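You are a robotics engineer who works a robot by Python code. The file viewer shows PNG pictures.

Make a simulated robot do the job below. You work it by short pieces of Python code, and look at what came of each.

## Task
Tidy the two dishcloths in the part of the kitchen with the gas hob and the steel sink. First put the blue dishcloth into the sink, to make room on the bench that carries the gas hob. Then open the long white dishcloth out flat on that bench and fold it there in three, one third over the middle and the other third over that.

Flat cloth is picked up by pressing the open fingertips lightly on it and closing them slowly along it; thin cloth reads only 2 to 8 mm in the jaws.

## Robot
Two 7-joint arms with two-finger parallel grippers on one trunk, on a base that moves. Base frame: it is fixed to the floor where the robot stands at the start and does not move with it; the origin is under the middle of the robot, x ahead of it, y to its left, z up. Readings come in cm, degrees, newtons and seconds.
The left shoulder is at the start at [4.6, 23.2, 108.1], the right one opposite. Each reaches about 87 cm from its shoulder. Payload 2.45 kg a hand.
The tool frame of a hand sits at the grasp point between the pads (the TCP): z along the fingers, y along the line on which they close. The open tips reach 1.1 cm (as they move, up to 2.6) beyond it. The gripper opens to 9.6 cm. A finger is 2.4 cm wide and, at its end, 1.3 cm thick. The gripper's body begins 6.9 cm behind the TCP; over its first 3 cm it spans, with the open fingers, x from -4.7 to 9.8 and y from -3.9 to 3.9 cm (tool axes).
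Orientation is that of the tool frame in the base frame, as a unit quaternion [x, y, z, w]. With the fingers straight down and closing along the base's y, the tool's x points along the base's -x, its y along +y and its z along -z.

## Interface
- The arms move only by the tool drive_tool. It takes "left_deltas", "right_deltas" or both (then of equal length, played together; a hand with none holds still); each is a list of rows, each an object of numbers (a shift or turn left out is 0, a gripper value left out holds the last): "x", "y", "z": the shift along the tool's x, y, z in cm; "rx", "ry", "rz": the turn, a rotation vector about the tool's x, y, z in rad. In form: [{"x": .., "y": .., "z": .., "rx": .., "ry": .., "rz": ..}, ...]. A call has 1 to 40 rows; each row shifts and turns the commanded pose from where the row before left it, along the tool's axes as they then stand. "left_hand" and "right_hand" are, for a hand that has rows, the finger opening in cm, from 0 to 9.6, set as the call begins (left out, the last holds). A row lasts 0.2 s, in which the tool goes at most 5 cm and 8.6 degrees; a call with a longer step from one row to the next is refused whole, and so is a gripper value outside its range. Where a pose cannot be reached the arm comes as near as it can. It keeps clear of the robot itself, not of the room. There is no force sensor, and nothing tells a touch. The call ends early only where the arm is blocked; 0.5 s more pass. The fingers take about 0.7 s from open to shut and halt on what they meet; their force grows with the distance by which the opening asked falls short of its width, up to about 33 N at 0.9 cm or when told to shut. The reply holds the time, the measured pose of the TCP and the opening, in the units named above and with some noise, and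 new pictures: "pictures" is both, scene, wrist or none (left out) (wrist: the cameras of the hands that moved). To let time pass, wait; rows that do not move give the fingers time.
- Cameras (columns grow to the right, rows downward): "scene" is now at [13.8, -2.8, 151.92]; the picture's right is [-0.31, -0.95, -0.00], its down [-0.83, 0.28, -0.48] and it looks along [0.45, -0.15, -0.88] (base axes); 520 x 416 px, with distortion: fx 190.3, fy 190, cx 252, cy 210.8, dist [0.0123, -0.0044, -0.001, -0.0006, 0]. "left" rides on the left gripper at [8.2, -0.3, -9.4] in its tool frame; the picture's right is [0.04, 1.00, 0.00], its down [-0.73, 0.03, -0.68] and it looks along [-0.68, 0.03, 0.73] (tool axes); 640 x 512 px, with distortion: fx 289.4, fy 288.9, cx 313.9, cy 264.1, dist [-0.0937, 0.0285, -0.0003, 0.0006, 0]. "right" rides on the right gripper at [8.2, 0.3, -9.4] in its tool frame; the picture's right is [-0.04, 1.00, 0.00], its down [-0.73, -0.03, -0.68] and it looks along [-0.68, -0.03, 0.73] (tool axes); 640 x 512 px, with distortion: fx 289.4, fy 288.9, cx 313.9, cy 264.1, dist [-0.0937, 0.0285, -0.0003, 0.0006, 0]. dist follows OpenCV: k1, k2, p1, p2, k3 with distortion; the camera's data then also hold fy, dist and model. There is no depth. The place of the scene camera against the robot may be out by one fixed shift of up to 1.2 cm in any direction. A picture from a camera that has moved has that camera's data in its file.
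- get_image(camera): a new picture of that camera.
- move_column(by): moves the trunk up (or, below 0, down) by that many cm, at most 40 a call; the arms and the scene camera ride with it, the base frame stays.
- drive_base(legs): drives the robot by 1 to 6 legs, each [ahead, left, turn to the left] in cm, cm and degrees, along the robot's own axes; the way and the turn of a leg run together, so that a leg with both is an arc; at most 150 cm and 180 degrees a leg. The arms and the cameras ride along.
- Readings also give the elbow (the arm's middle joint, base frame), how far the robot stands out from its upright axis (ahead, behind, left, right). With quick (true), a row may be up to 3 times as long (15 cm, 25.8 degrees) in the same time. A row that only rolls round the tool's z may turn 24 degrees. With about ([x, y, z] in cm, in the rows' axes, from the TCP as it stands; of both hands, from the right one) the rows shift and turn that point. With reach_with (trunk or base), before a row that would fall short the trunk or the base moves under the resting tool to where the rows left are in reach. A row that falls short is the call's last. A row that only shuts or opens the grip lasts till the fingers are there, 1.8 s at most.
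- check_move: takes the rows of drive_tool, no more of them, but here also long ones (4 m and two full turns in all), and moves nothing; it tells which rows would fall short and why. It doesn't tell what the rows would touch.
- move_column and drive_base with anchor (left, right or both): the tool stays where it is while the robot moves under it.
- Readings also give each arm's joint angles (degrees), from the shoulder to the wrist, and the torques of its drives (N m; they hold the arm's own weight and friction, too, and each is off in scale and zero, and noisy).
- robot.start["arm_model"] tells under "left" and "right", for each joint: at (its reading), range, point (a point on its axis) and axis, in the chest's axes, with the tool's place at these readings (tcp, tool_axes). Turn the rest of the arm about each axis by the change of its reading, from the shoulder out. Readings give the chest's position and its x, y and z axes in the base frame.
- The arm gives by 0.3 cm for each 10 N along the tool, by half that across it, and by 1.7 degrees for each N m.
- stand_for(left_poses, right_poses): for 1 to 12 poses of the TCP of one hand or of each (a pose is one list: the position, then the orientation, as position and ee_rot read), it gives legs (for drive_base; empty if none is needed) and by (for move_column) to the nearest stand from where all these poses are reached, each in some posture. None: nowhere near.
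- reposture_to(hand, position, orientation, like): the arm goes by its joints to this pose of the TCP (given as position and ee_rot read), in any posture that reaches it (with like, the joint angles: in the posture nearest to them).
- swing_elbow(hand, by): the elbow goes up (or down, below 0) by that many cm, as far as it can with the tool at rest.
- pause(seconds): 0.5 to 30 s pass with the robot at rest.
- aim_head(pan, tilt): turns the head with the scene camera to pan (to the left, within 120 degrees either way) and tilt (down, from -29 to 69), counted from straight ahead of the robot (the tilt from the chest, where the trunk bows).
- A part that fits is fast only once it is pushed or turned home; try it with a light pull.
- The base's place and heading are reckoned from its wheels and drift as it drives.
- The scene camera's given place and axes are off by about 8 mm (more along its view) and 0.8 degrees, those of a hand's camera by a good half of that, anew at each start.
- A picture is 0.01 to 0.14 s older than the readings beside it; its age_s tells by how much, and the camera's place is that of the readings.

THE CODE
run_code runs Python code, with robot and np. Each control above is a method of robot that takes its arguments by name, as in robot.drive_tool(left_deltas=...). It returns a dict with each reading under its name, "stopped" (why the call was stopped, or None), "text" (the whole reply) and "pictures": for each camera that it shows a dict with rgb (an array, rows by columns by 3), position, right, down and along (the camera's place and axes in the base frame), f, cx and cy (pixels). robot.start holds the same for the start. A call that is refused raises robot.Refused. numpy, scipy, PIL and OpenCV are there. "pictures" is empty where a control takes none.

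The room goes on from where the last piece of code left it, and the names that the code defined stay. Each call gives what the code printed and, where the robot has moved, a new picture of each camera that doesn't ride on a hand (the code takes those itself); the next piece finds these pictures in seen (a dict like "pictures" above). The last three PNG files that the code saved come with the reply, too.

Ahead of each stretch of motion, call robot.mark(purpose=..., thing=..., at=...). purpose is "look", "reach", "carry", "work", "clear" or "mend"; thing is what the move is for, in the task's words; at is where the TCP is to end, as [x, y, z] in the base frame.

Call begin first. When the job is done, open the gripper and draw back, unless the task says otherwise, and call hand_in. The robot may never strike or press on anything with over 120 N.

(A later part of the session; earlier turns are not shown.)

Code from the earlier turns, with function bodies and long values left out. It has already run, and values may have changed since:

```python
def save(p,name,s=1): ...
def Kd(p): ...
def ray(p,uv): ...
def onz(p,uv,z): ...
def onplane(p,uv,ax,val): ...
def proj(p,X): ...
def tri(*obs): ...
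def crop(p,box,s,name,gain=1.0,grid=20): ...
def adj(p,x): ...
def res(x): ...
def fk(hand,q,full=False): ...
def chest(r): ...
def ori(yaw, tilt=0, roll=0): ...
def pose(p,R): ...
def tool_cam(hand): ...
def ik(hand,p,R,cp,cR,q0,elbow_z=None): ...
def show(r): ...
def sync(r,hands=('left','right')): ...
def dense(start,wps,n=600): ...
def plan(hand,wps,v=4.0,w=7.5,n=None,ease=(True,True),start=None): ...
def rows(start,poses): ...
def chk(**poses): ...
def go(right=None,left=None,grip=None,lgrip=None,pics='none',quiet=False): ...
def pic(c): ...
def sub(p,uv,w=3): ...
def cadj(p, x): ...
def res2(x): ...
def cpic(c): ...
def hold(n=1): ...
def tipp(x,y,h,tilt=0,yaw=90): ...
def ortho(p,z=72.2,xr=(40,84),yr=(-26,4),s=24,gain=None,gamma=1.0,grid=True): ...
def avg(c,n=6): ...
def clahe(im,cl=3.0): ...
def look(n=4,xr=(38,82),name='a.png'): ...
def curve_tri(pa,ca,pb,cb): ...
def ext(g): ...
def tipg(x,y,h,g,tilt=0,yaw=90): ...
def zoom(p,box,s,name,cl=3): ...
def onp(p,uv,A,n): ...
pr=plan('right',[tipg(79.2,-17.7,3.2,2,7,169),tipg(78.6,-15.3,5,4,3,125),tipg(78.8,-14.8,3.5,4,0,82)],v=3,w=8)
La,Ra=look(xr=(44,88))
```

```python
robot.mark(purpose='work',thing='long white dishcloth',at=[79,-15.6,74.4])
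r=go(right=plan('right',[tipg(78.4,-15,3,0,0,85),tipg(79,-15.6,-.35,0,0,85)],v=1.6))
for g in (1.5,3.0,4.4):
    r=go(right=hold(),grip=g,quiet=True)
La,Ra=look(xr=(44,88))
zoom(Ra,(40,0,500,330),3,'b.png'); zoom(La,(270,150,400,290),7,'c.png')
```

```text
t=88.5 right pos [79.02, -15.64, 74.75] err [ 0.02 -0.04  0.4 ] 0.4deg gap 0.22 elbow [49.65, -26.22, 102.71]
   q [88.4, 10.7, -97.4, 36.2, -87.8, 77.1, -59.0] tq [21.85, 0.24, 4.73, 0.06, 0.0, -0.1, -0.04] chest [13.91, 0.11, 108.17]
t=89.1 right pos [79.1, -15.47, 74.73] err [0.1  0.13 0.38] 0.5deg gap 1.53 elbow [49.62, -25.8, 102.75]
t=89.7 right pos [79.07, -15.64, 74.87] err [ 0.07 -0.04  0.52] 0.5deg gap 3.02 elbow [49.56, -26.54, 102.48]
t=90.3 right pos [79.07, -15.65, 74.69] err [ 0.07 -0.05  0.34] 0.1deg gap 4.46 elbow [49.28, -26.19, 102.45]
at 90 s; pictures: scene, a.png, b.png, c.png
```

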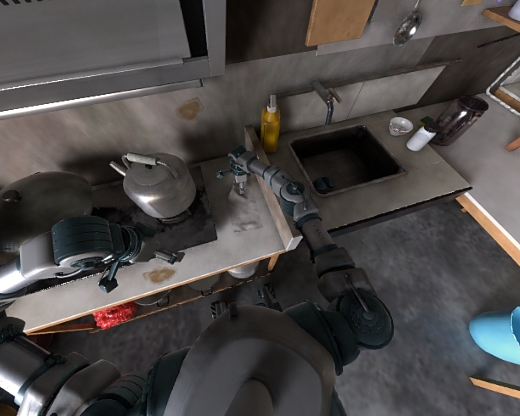

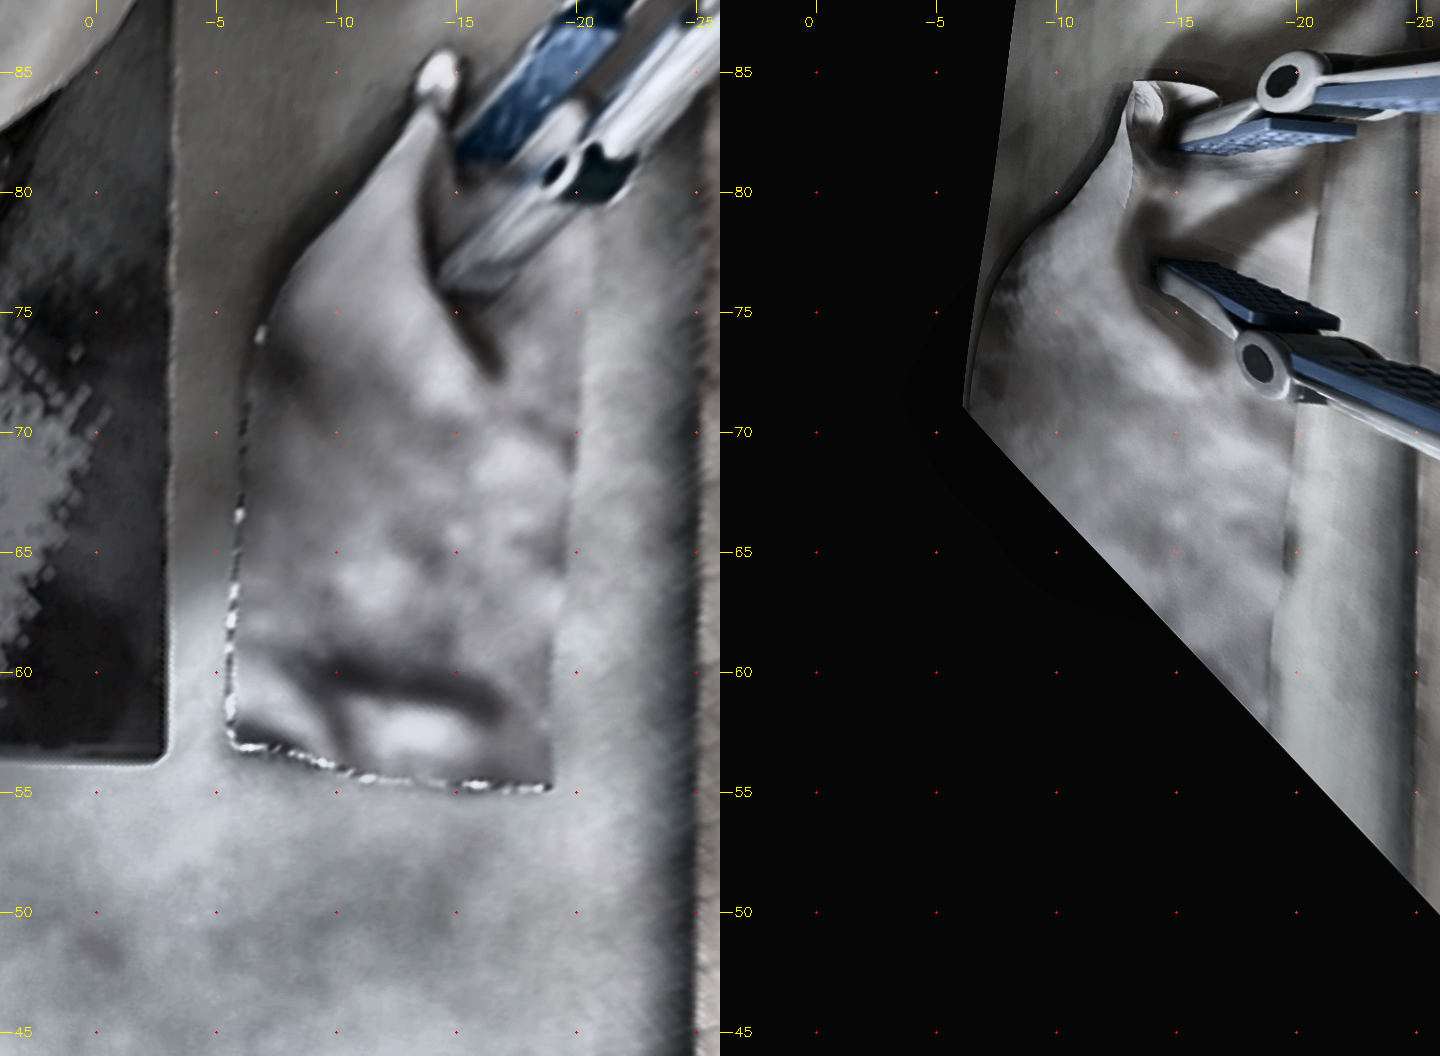

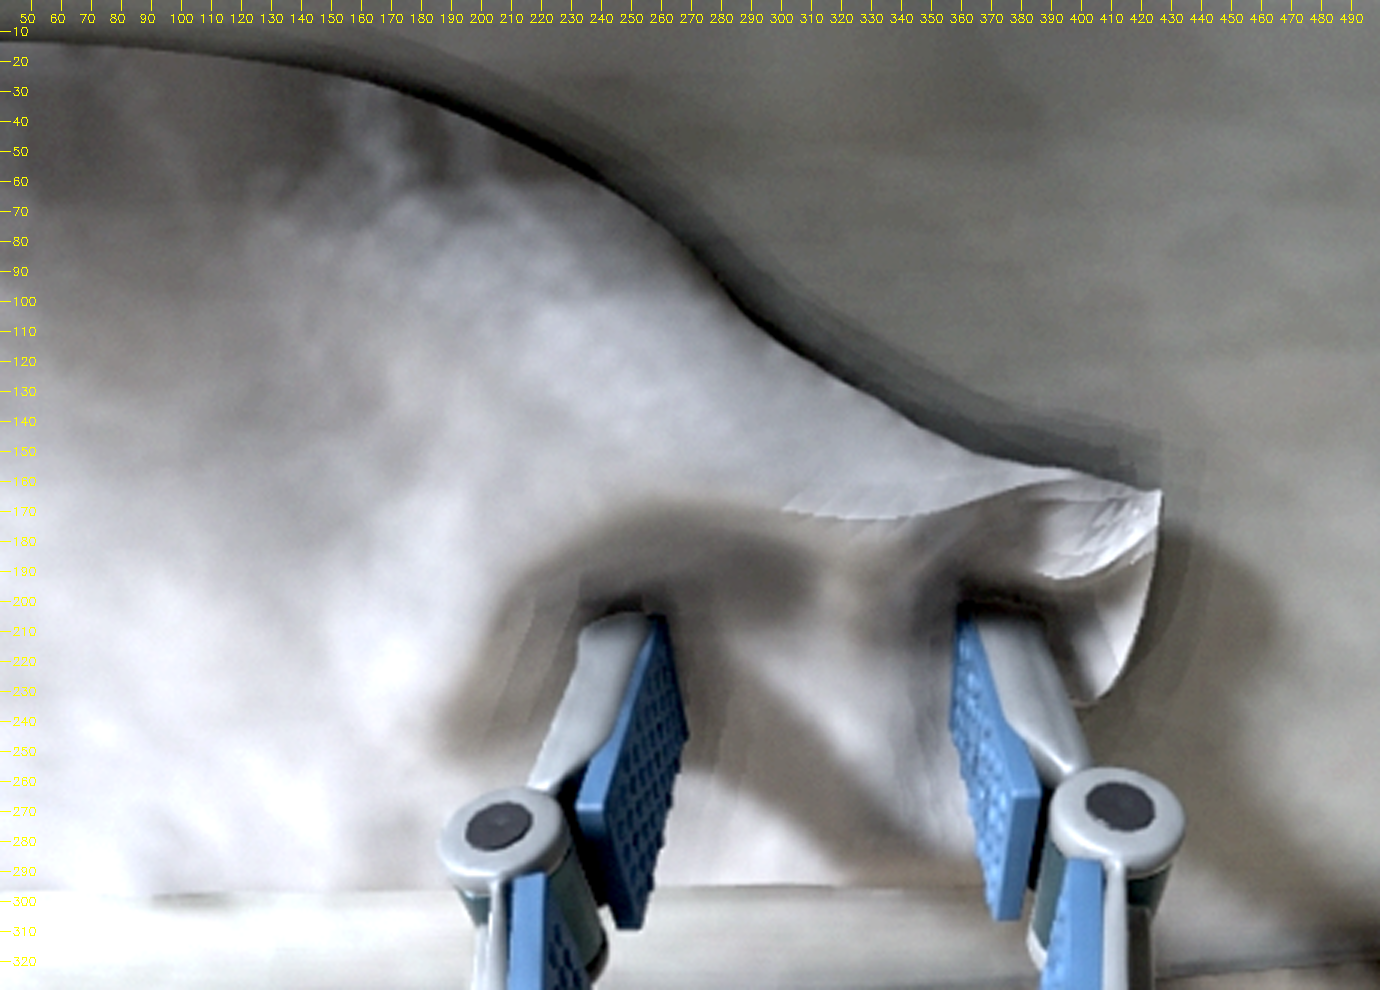

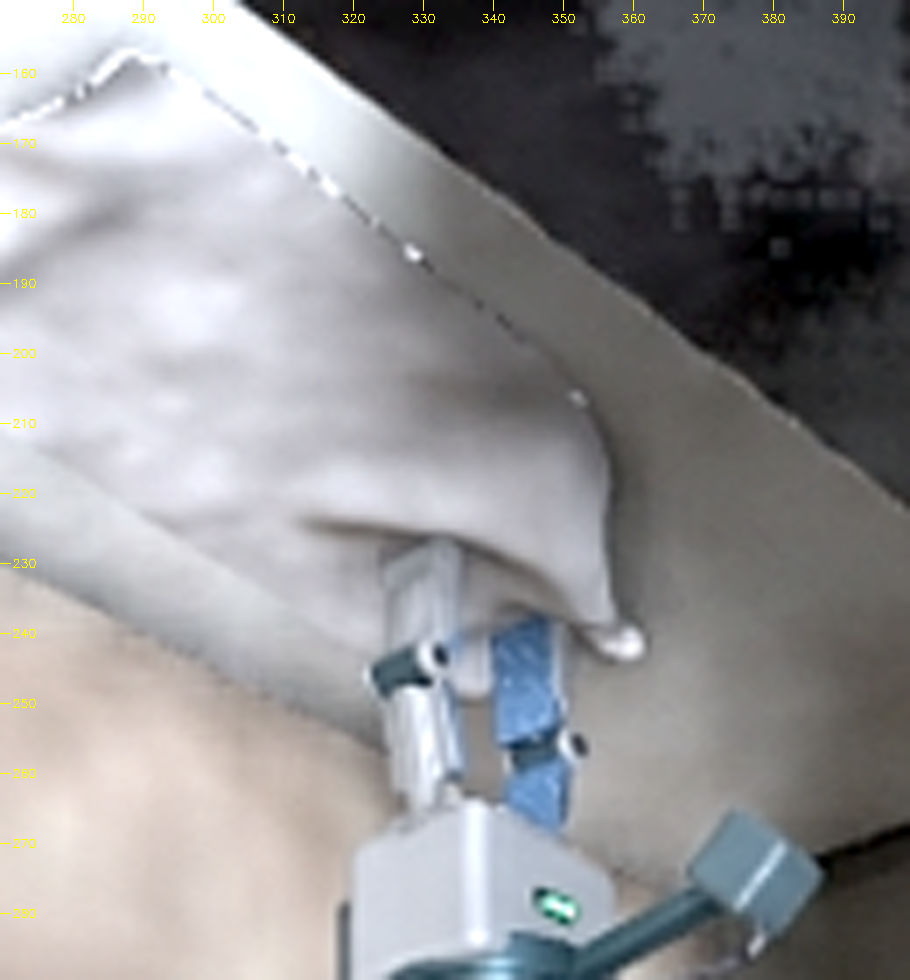

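```python
zoom(Ra,(330,130,450,260),8,'c.png')
robot.mark(purpose='clear',thing='long white dishcloth',at=[79,-15.6,79])
r=go(right=plan('right',[tipg(79,-15.6,4,4.4,0,85)],v=2.5))
La,Ra=look(xr=(44,88),n=8)
zoom(Ra,(180,40,440,290),4.5,'b.png')
```

```text
t=91.5 right pos [78.99, -15.63, 78.98] err [-0.01 -0.03  0.22] 0.2deg gap 4.46 elbow [49.47, -27.78, 104.96]
   q [92.3, 12.9, -96.9, 41.2, -87.3, 81.0, -56.5] tq [25.11, -0.21, 6.67, -0.61, 0.1, 0.05, -0.09] chest [14.09, 0.16, 108.08]
at 91 s; pictures: scene, c.png, a.png, b.png
```

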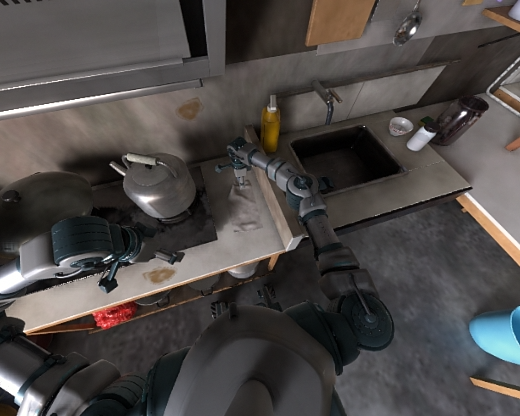

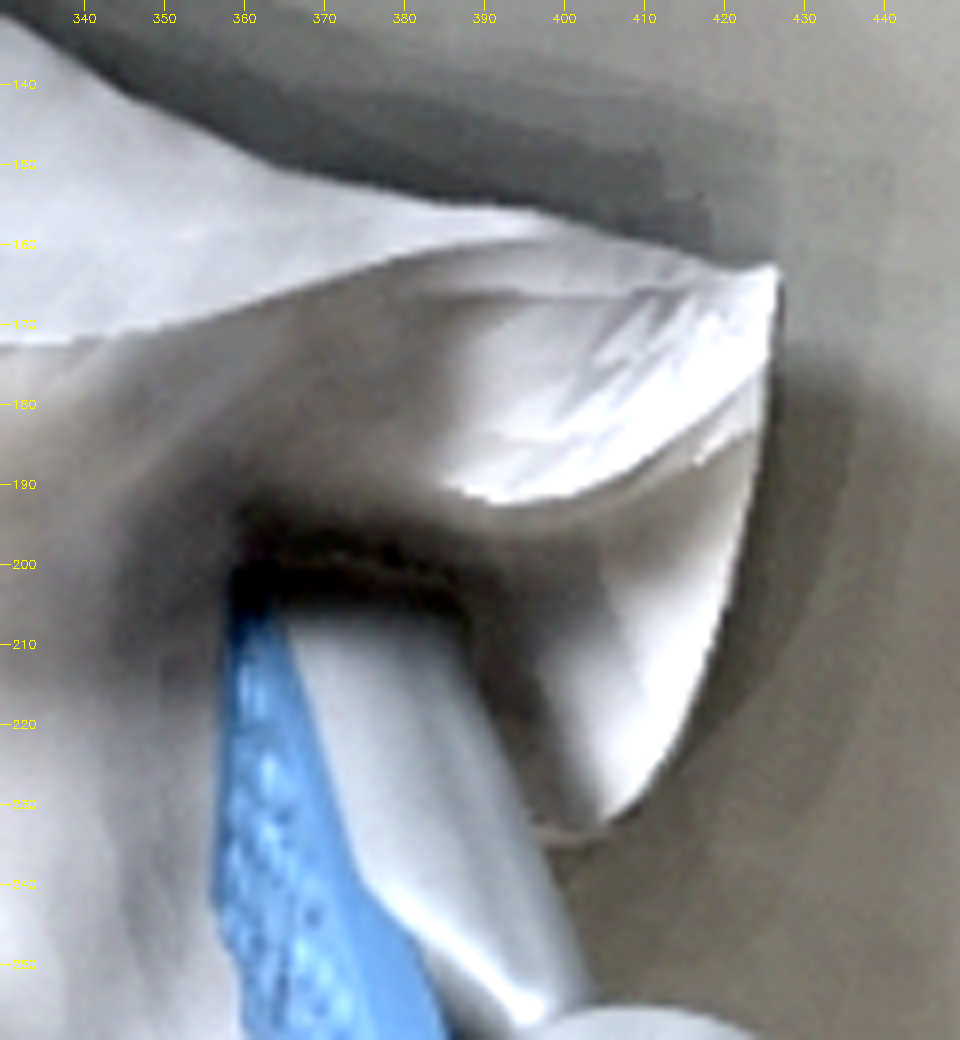

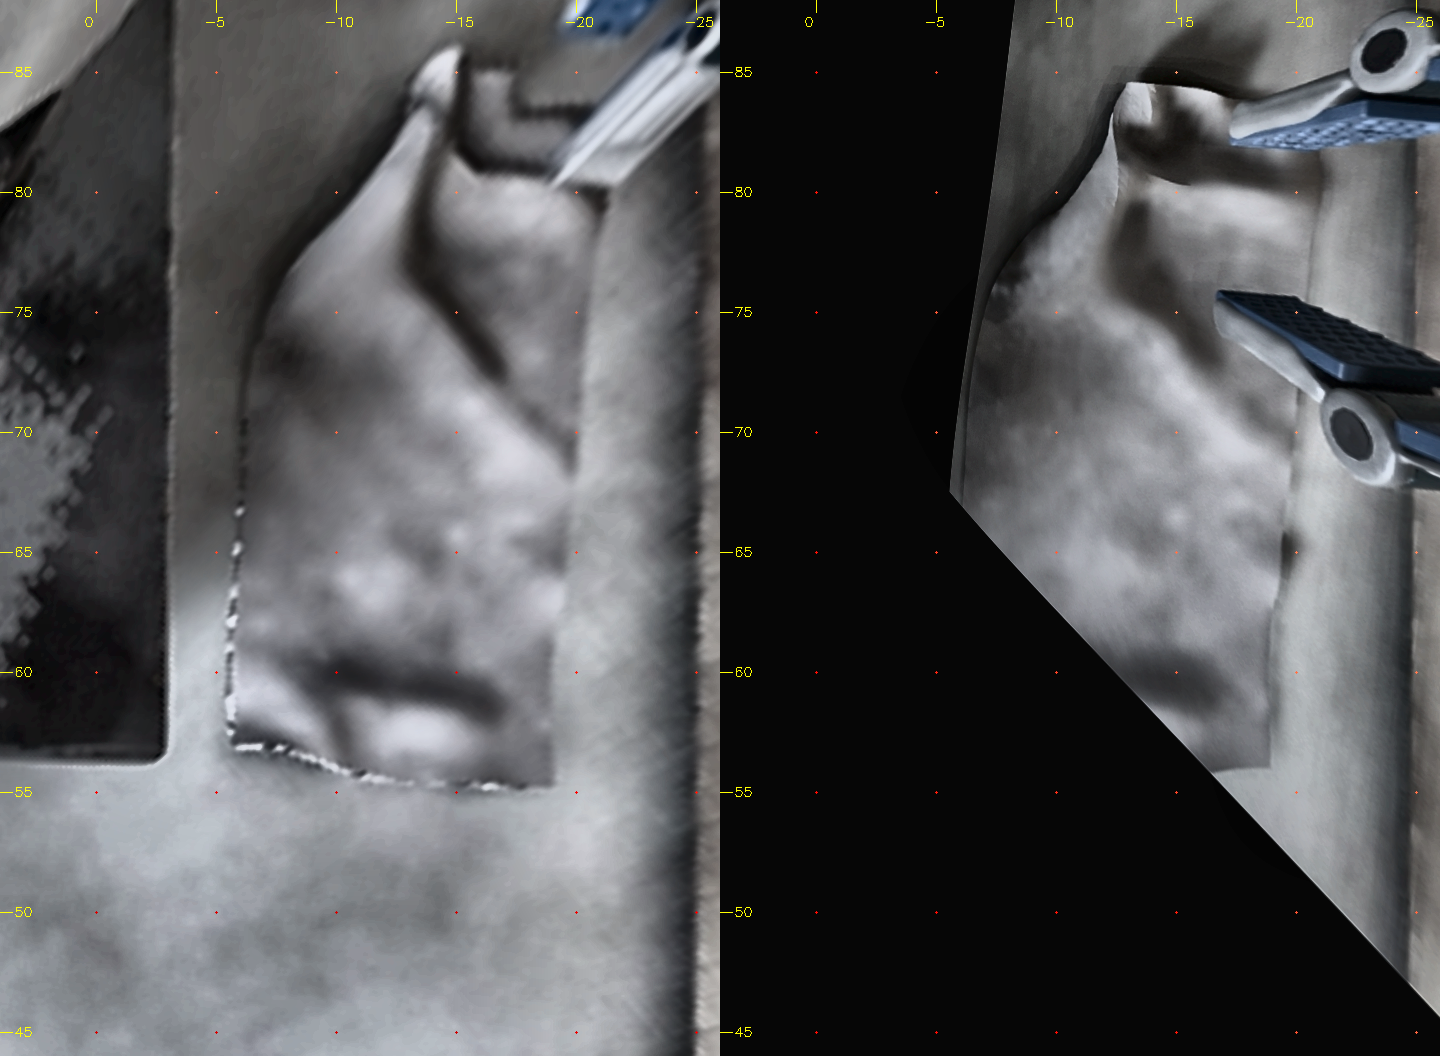

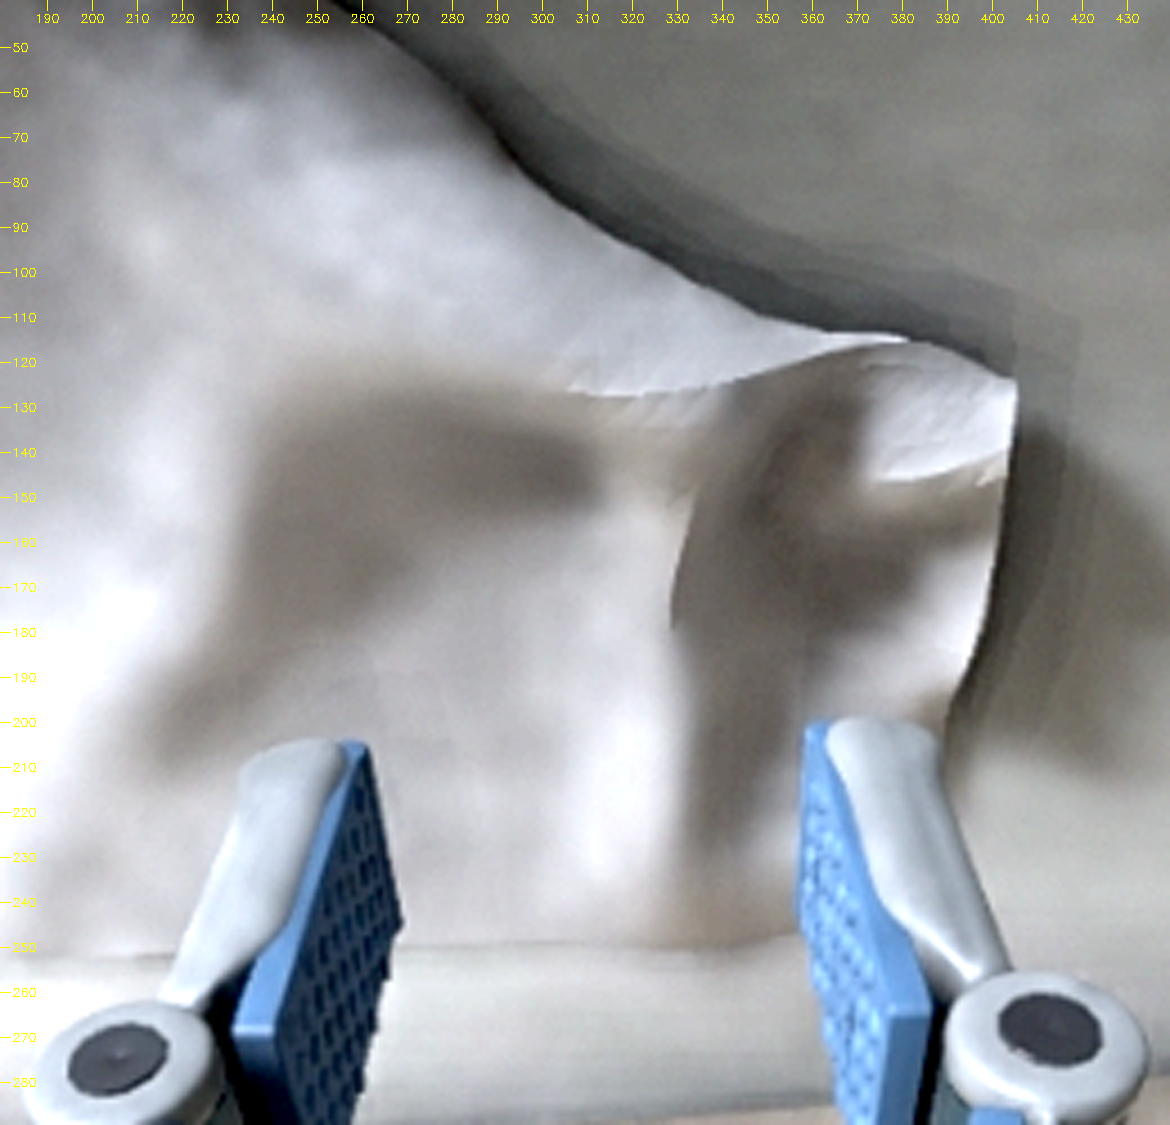

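```python
robot.mark(purpose='reach',thing='long white dishcloth',at=[57.2,-12.3,73.7])
pr=plan('right',[tipg(68,-13.5,7,8,0,130),tipg(57.3,-12.3,3,8,0,174)],v=3.5,w=8); print(len(pr))
pr2=plan('right',[tipg(57.3,-12.3,-.5,8,0,174),tipg(46,-11.8,-.5,8,0,177)],start=pr[-1])
chk(right=pr+pr2)
r=go(right=pr,grip=8.0)
La,Ra=look(xr=(44,88),n=4)
```

```text
13
every row is in reach
t=94.3 right pos [57.18, -12.39, 77.27] err [-0.12 -0.09  0.26] 0.3deg gap 8.05 elbow [44.7, -40.77, 105.56]
   q [93.6, 36.1, -102.4, 108.0, -97.8, 77.1, -100.8] tq [18.56, 0.38, 9.61, 0.53, 0.1, 0.01, -0.11] chest [14.03, 0.11, 108.19]
at 94 s; pictures: scene, a.png
```

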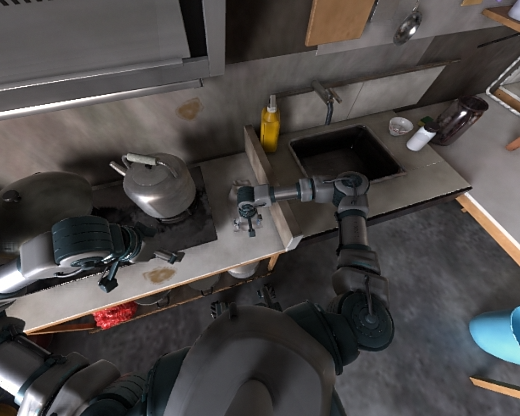

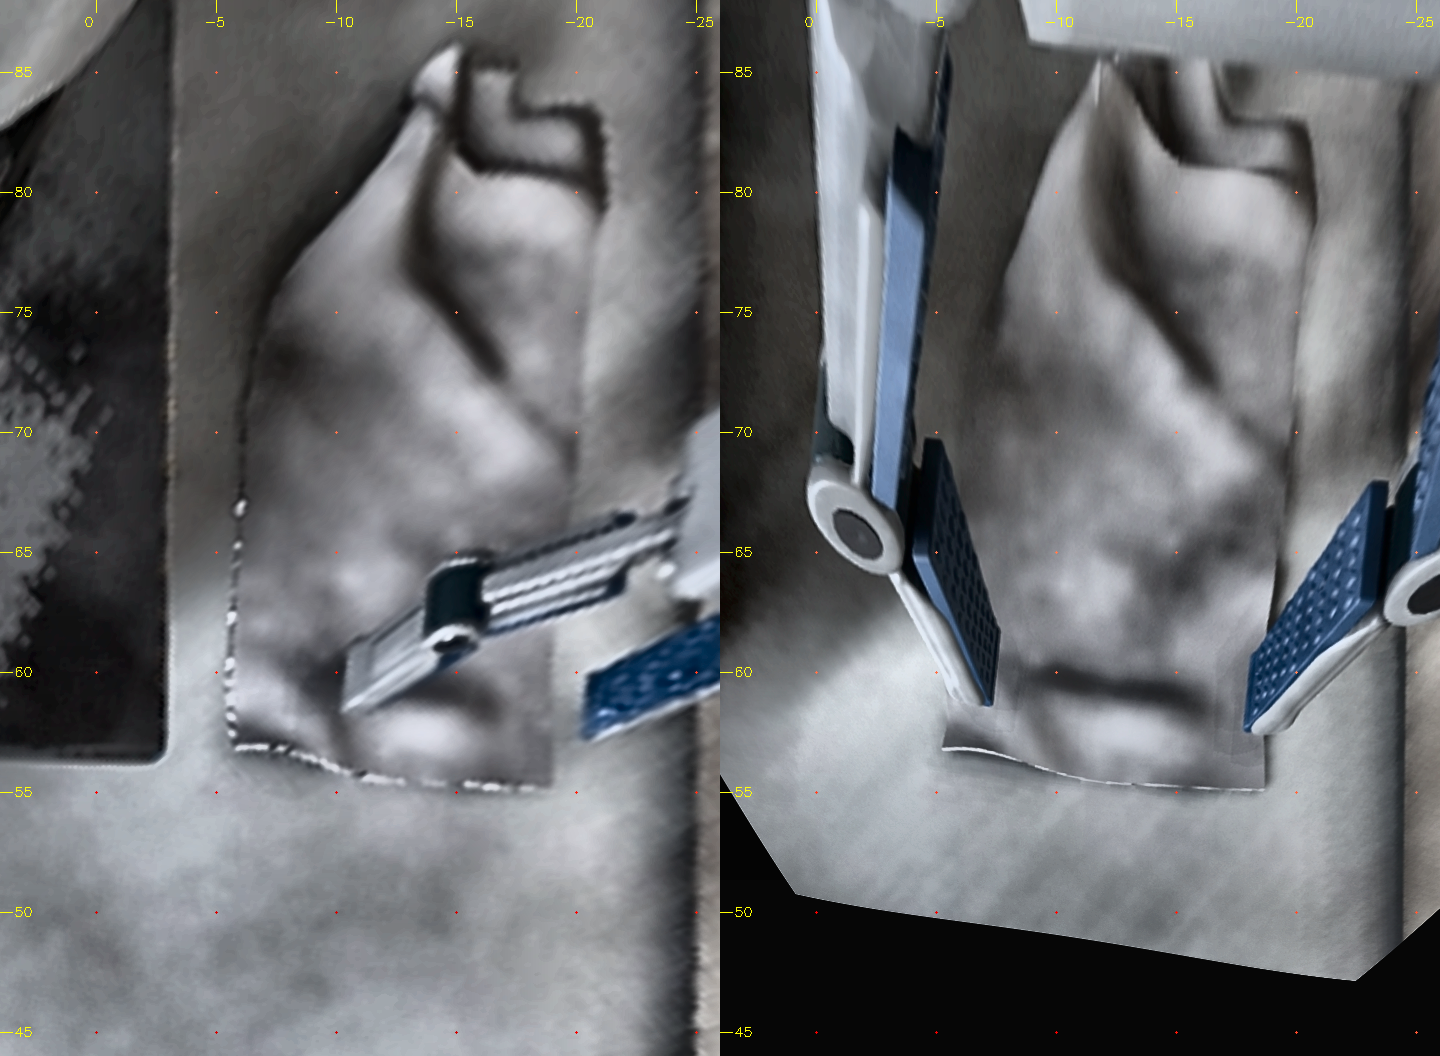

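```python
r=go(right=plan('right',[tipg(57.2,-12.2,-.5,8,0,174)],v=1.6))
robot.mark(purpose='work',thing='long white dishcloth',at=[46,-11.9,73.5])
r=go(right=plan('right',[tipg(46,-11.9,-.5,8.3,0,176)],v=1.4),grip=8.3)
La,Ra=look(xr=(40,84),n=6)
zoom(La,(190,100,380,250),6,'b.png')
```

```text
t=95.6 right pos [57.2, -12.15, 73.97] err [0.   0.05 0.46] 0.2deg gap 8.09 elbow [45.06, -40.47, 103.94]
   q [90.3, 35.1, -103.9, 106.0, -101.1, 74.5, -100.7] tq [16.51, 0.89, 8.21, 0.85, 0.05, -0.06, -0.09] chest [13.99, 0.11, 108.2]
t=98.0 right pos [46.05, -11.93, 73.81] err [ 0.05 -0.03  0.4 ] 0.3deg gap 8.34 elbow [43.75, -42.69, 103.21]
   q [89.0, 39.2, -107.4, 127.5, -109.8, 76.4, -84.3] tq [13.27, 0.91, 6.58, 2.39, 0.28, -0.04, -0.02] chest [13.98, 0.12, 108.19]
at 98 s; pictures: scene, a.png, b.png
```

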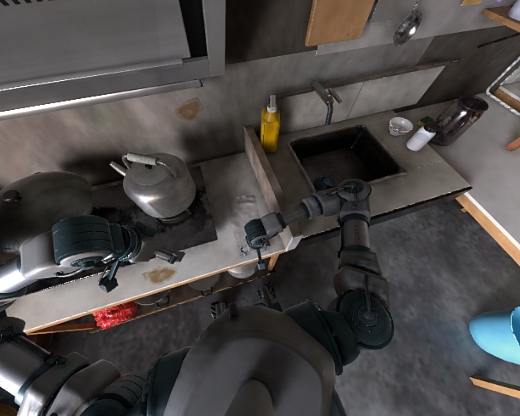

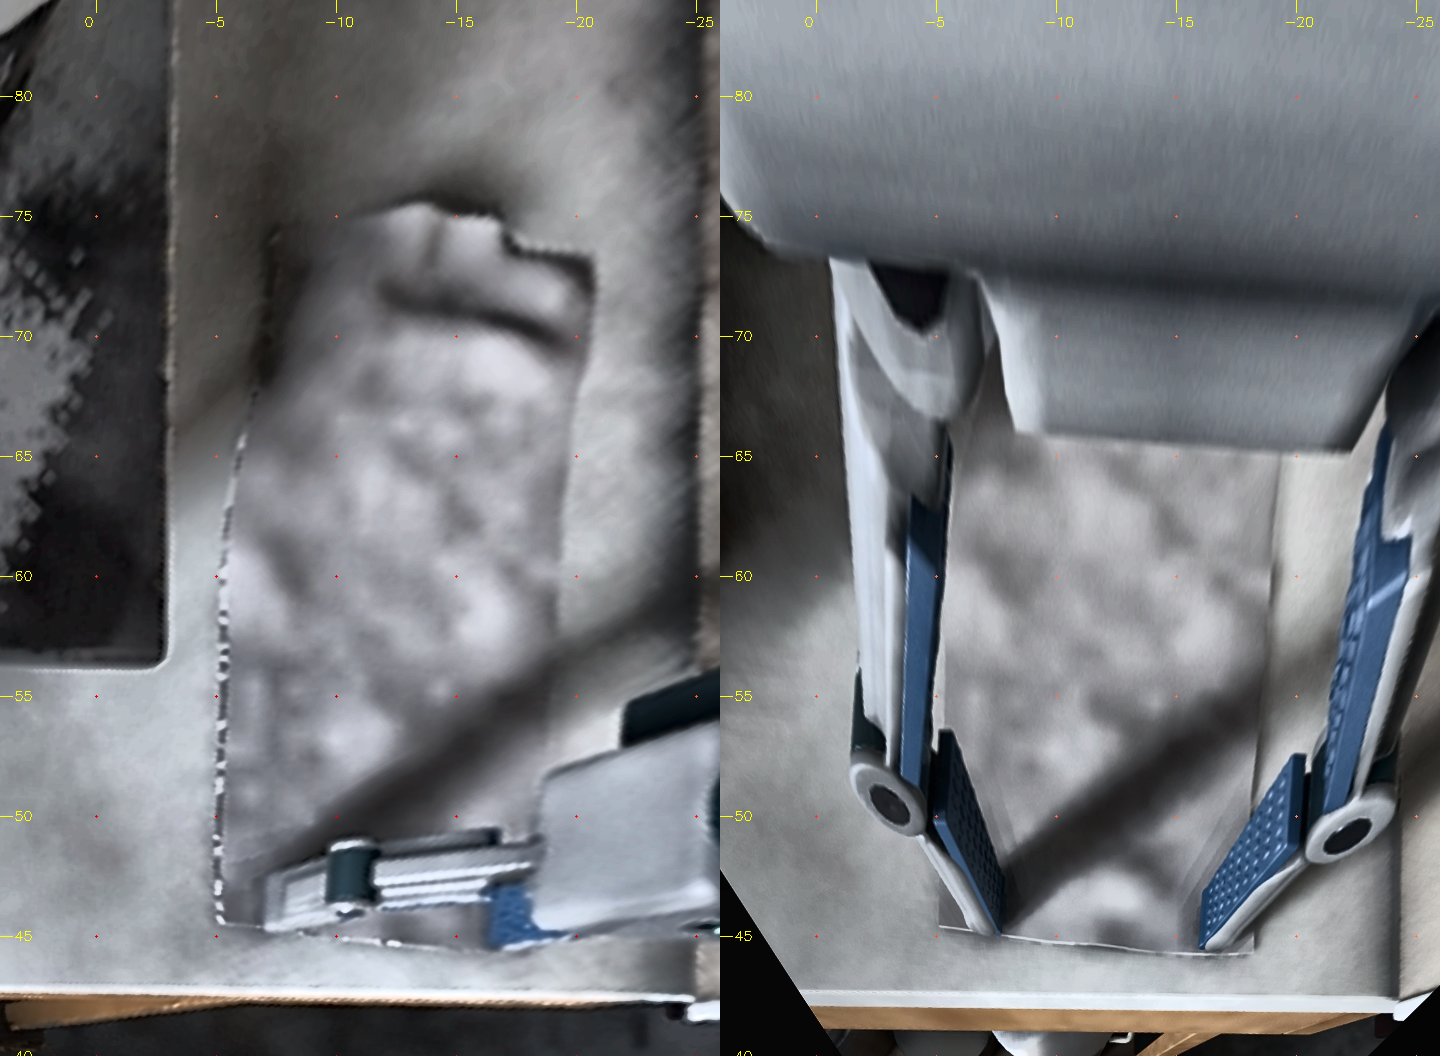

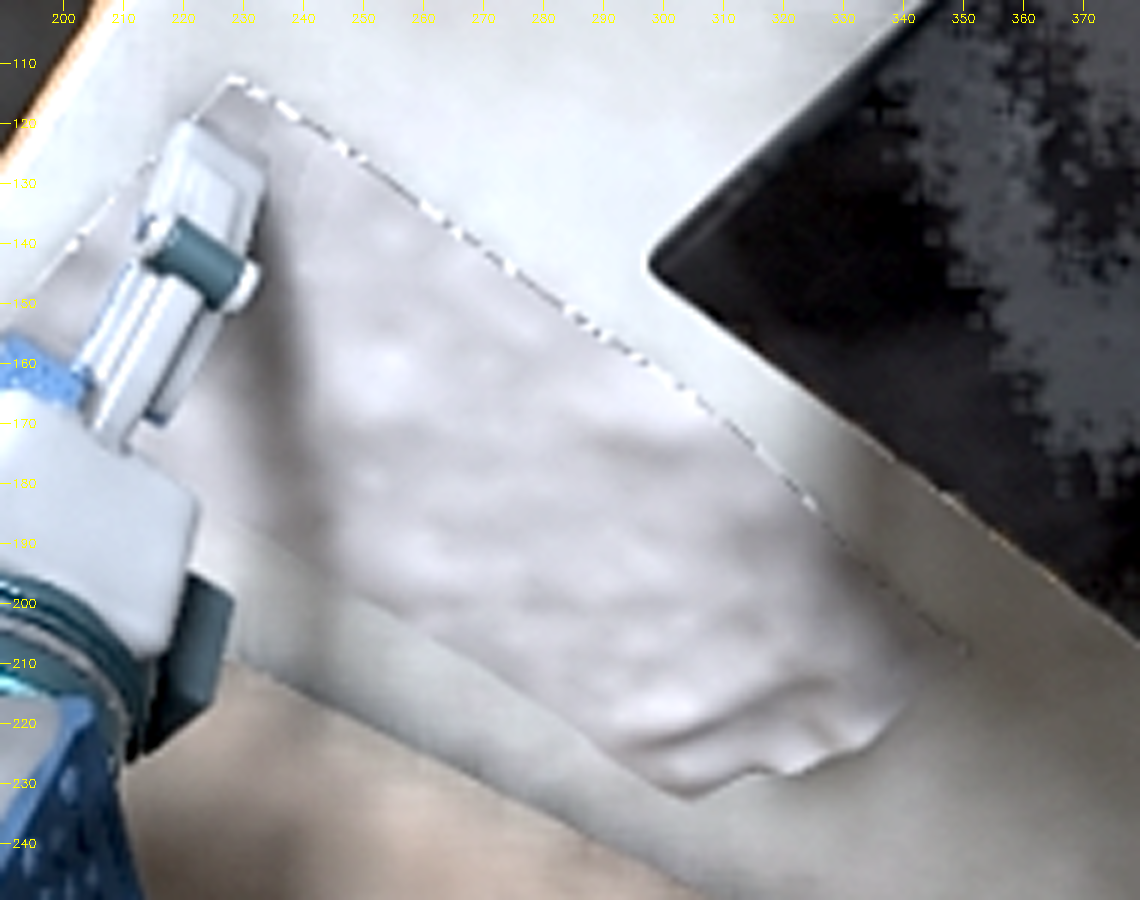

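```python
robot.mark(purpose='reach',thing='long white dishcloth',at=[47.5,-11.9,74.3])
pr=plan('right',[tipg(46.2,-11.9,3.2,8.3,0,171),tipg(47,-11.9,5,5,0,130),tipg(47.5,-11.9,4,3.6,0,85.5)],v=3,w=8); print(len(pr))
r=go(right=pr[:3],quiet=True); r=go(right=pr[3:],grip=3.6)
La,Ra=look(xr=(40,84),n=6)
zoom(La,(180,100,380,250),6,'b.png'); zoom(Ra,(160,0,640,330),2.6,'c.png')
```

```text
14
t=98.9 right pos [46.41, -12.06, 78.29] err [ 0.02 -0.16  0.15] 0.4deg gap 8.29 elbow [43.53, -42.91, 105.38]
t=101.6 right pos [47.4, -11.99, 79.09] err [-0.1  -0.09  0.27] 0.3deg gap 3.57 elbow [43.15, -43.42, 103.89]
   q [89.5, 40.8, -97.4, 128.1, -102.6, 83.9, 3.2] tq [15.8, 0.69, 8.68, 1.8, 0.1, 0.01, -0.1] chest [13.97, 0.07, 108.14]
at 102 s; pictures: scene, a.png, b.png, c.png
```

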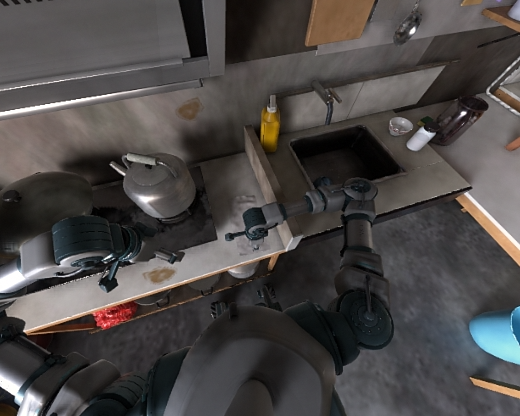

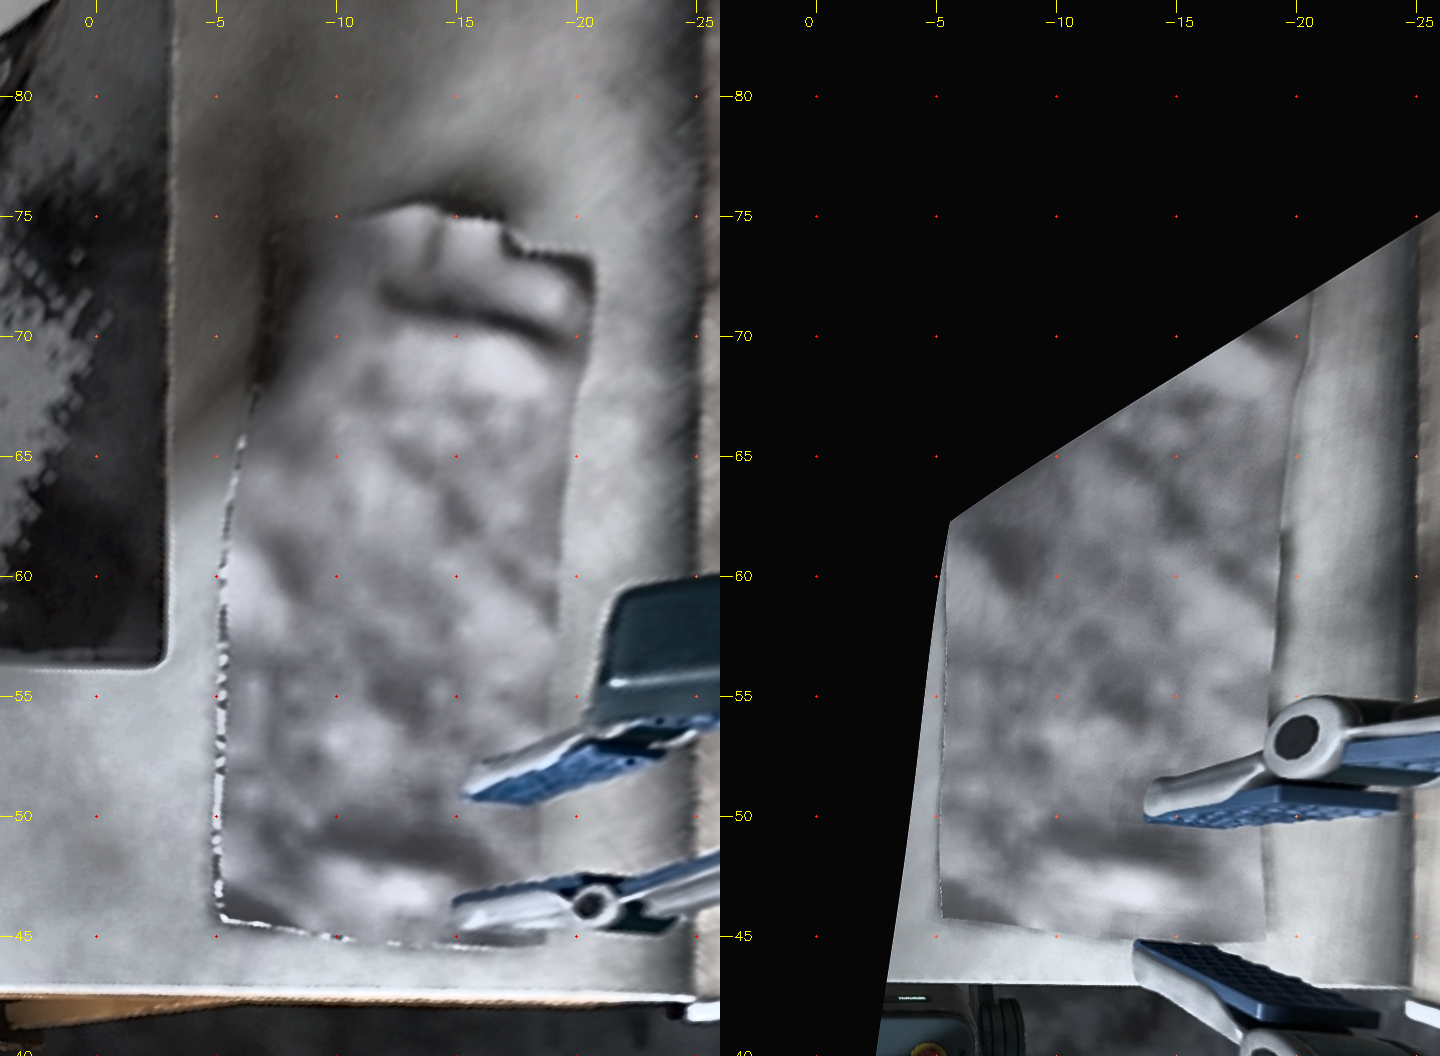

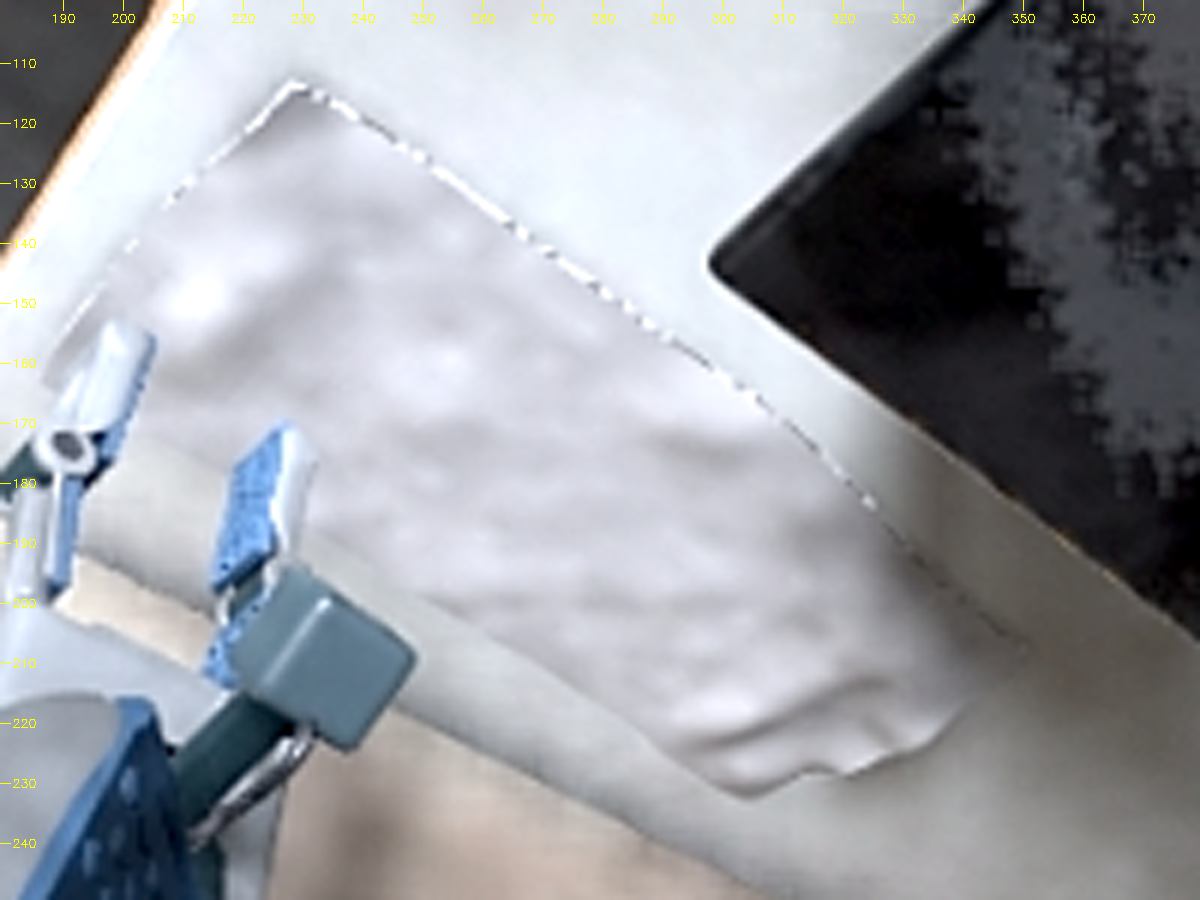

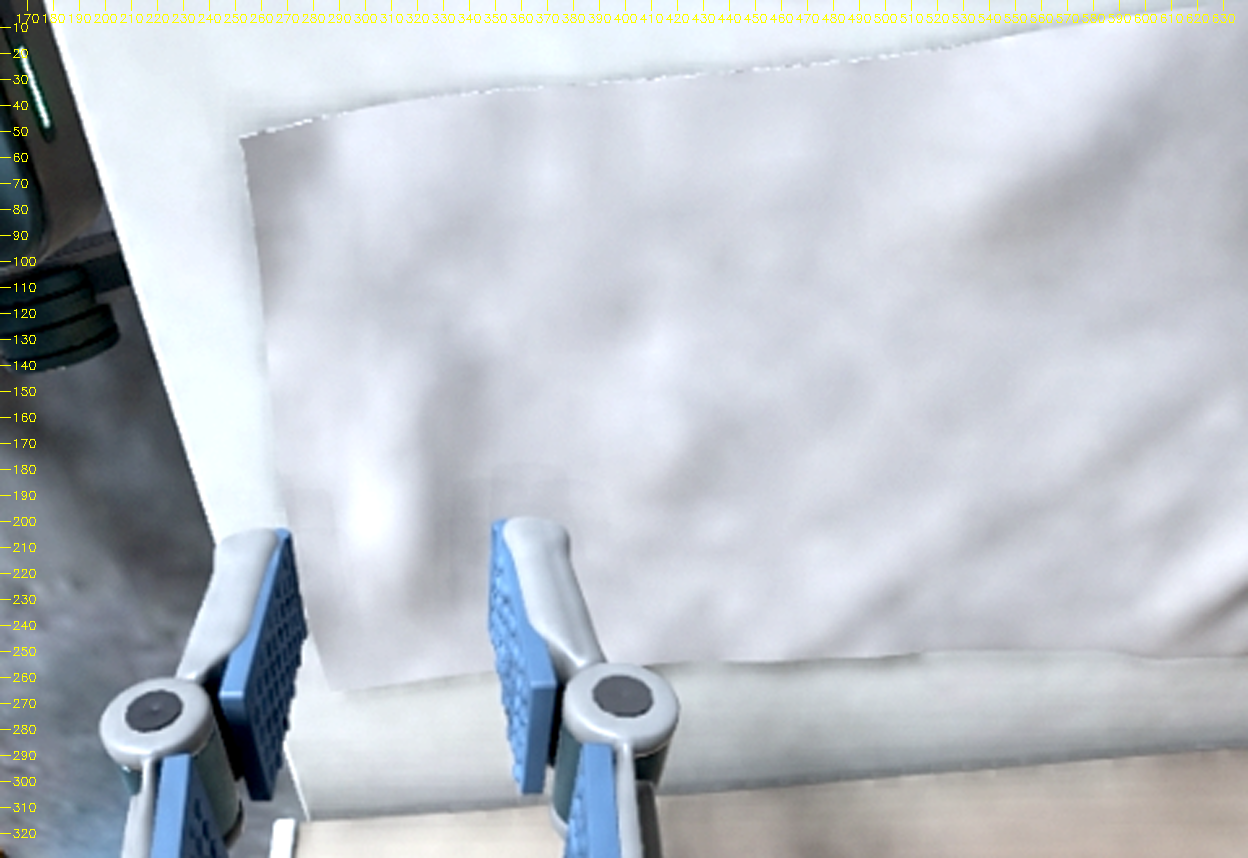

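```python
r=go(right=plan('right',[tipg(47.55,-12.0,-.55,3.6,0,86.5)],v=1.6))
for g in (2.5,1.3,0.0):
    r=go(right=hold(),grip=g,quiet=True)
La,Ra=look(xr=(38,82),n=4)
crop(Ra,(160,0,640,330),2.6,'c.png',1.3,20)
```

```text
t=102.8 right pos [47.44, -12.06, 74.75] err [-0.11 -0.06  0.48] 0.4deg gap 3.57 elbow [43.38, -43.04, 101.92]
   q [86.0, 39.8, -101.6, 125.4, -108.4, 80.3, 1.9] tq [13.38, -0.14, 6.87, 1.46, -0.11, -0.47, -0.07] chest [13.89, 0.03, 108.24]
t=103.6 right pos [47.48, -12.05, 74.79] err [-0.07 -0.05  0.52] 0.2deg gap 2.29 elbow [43.09, -43.01, 102.14]
t=108.8 right pos [47.32, -12.01, 74.82] err [-0.23 -0.01  0.55] 0.3deg gap 1.33 elbow [43.08, -43.07, 102.17]
t=114.0 right pos [47.32, -12.22, 74.64] err [-0.23 -0.22  0.37] 0.1deg gap 0.37 elbow [43.08, -43.07, 102.17]
at 114 s; pictures: scene, a.png, c.png
```

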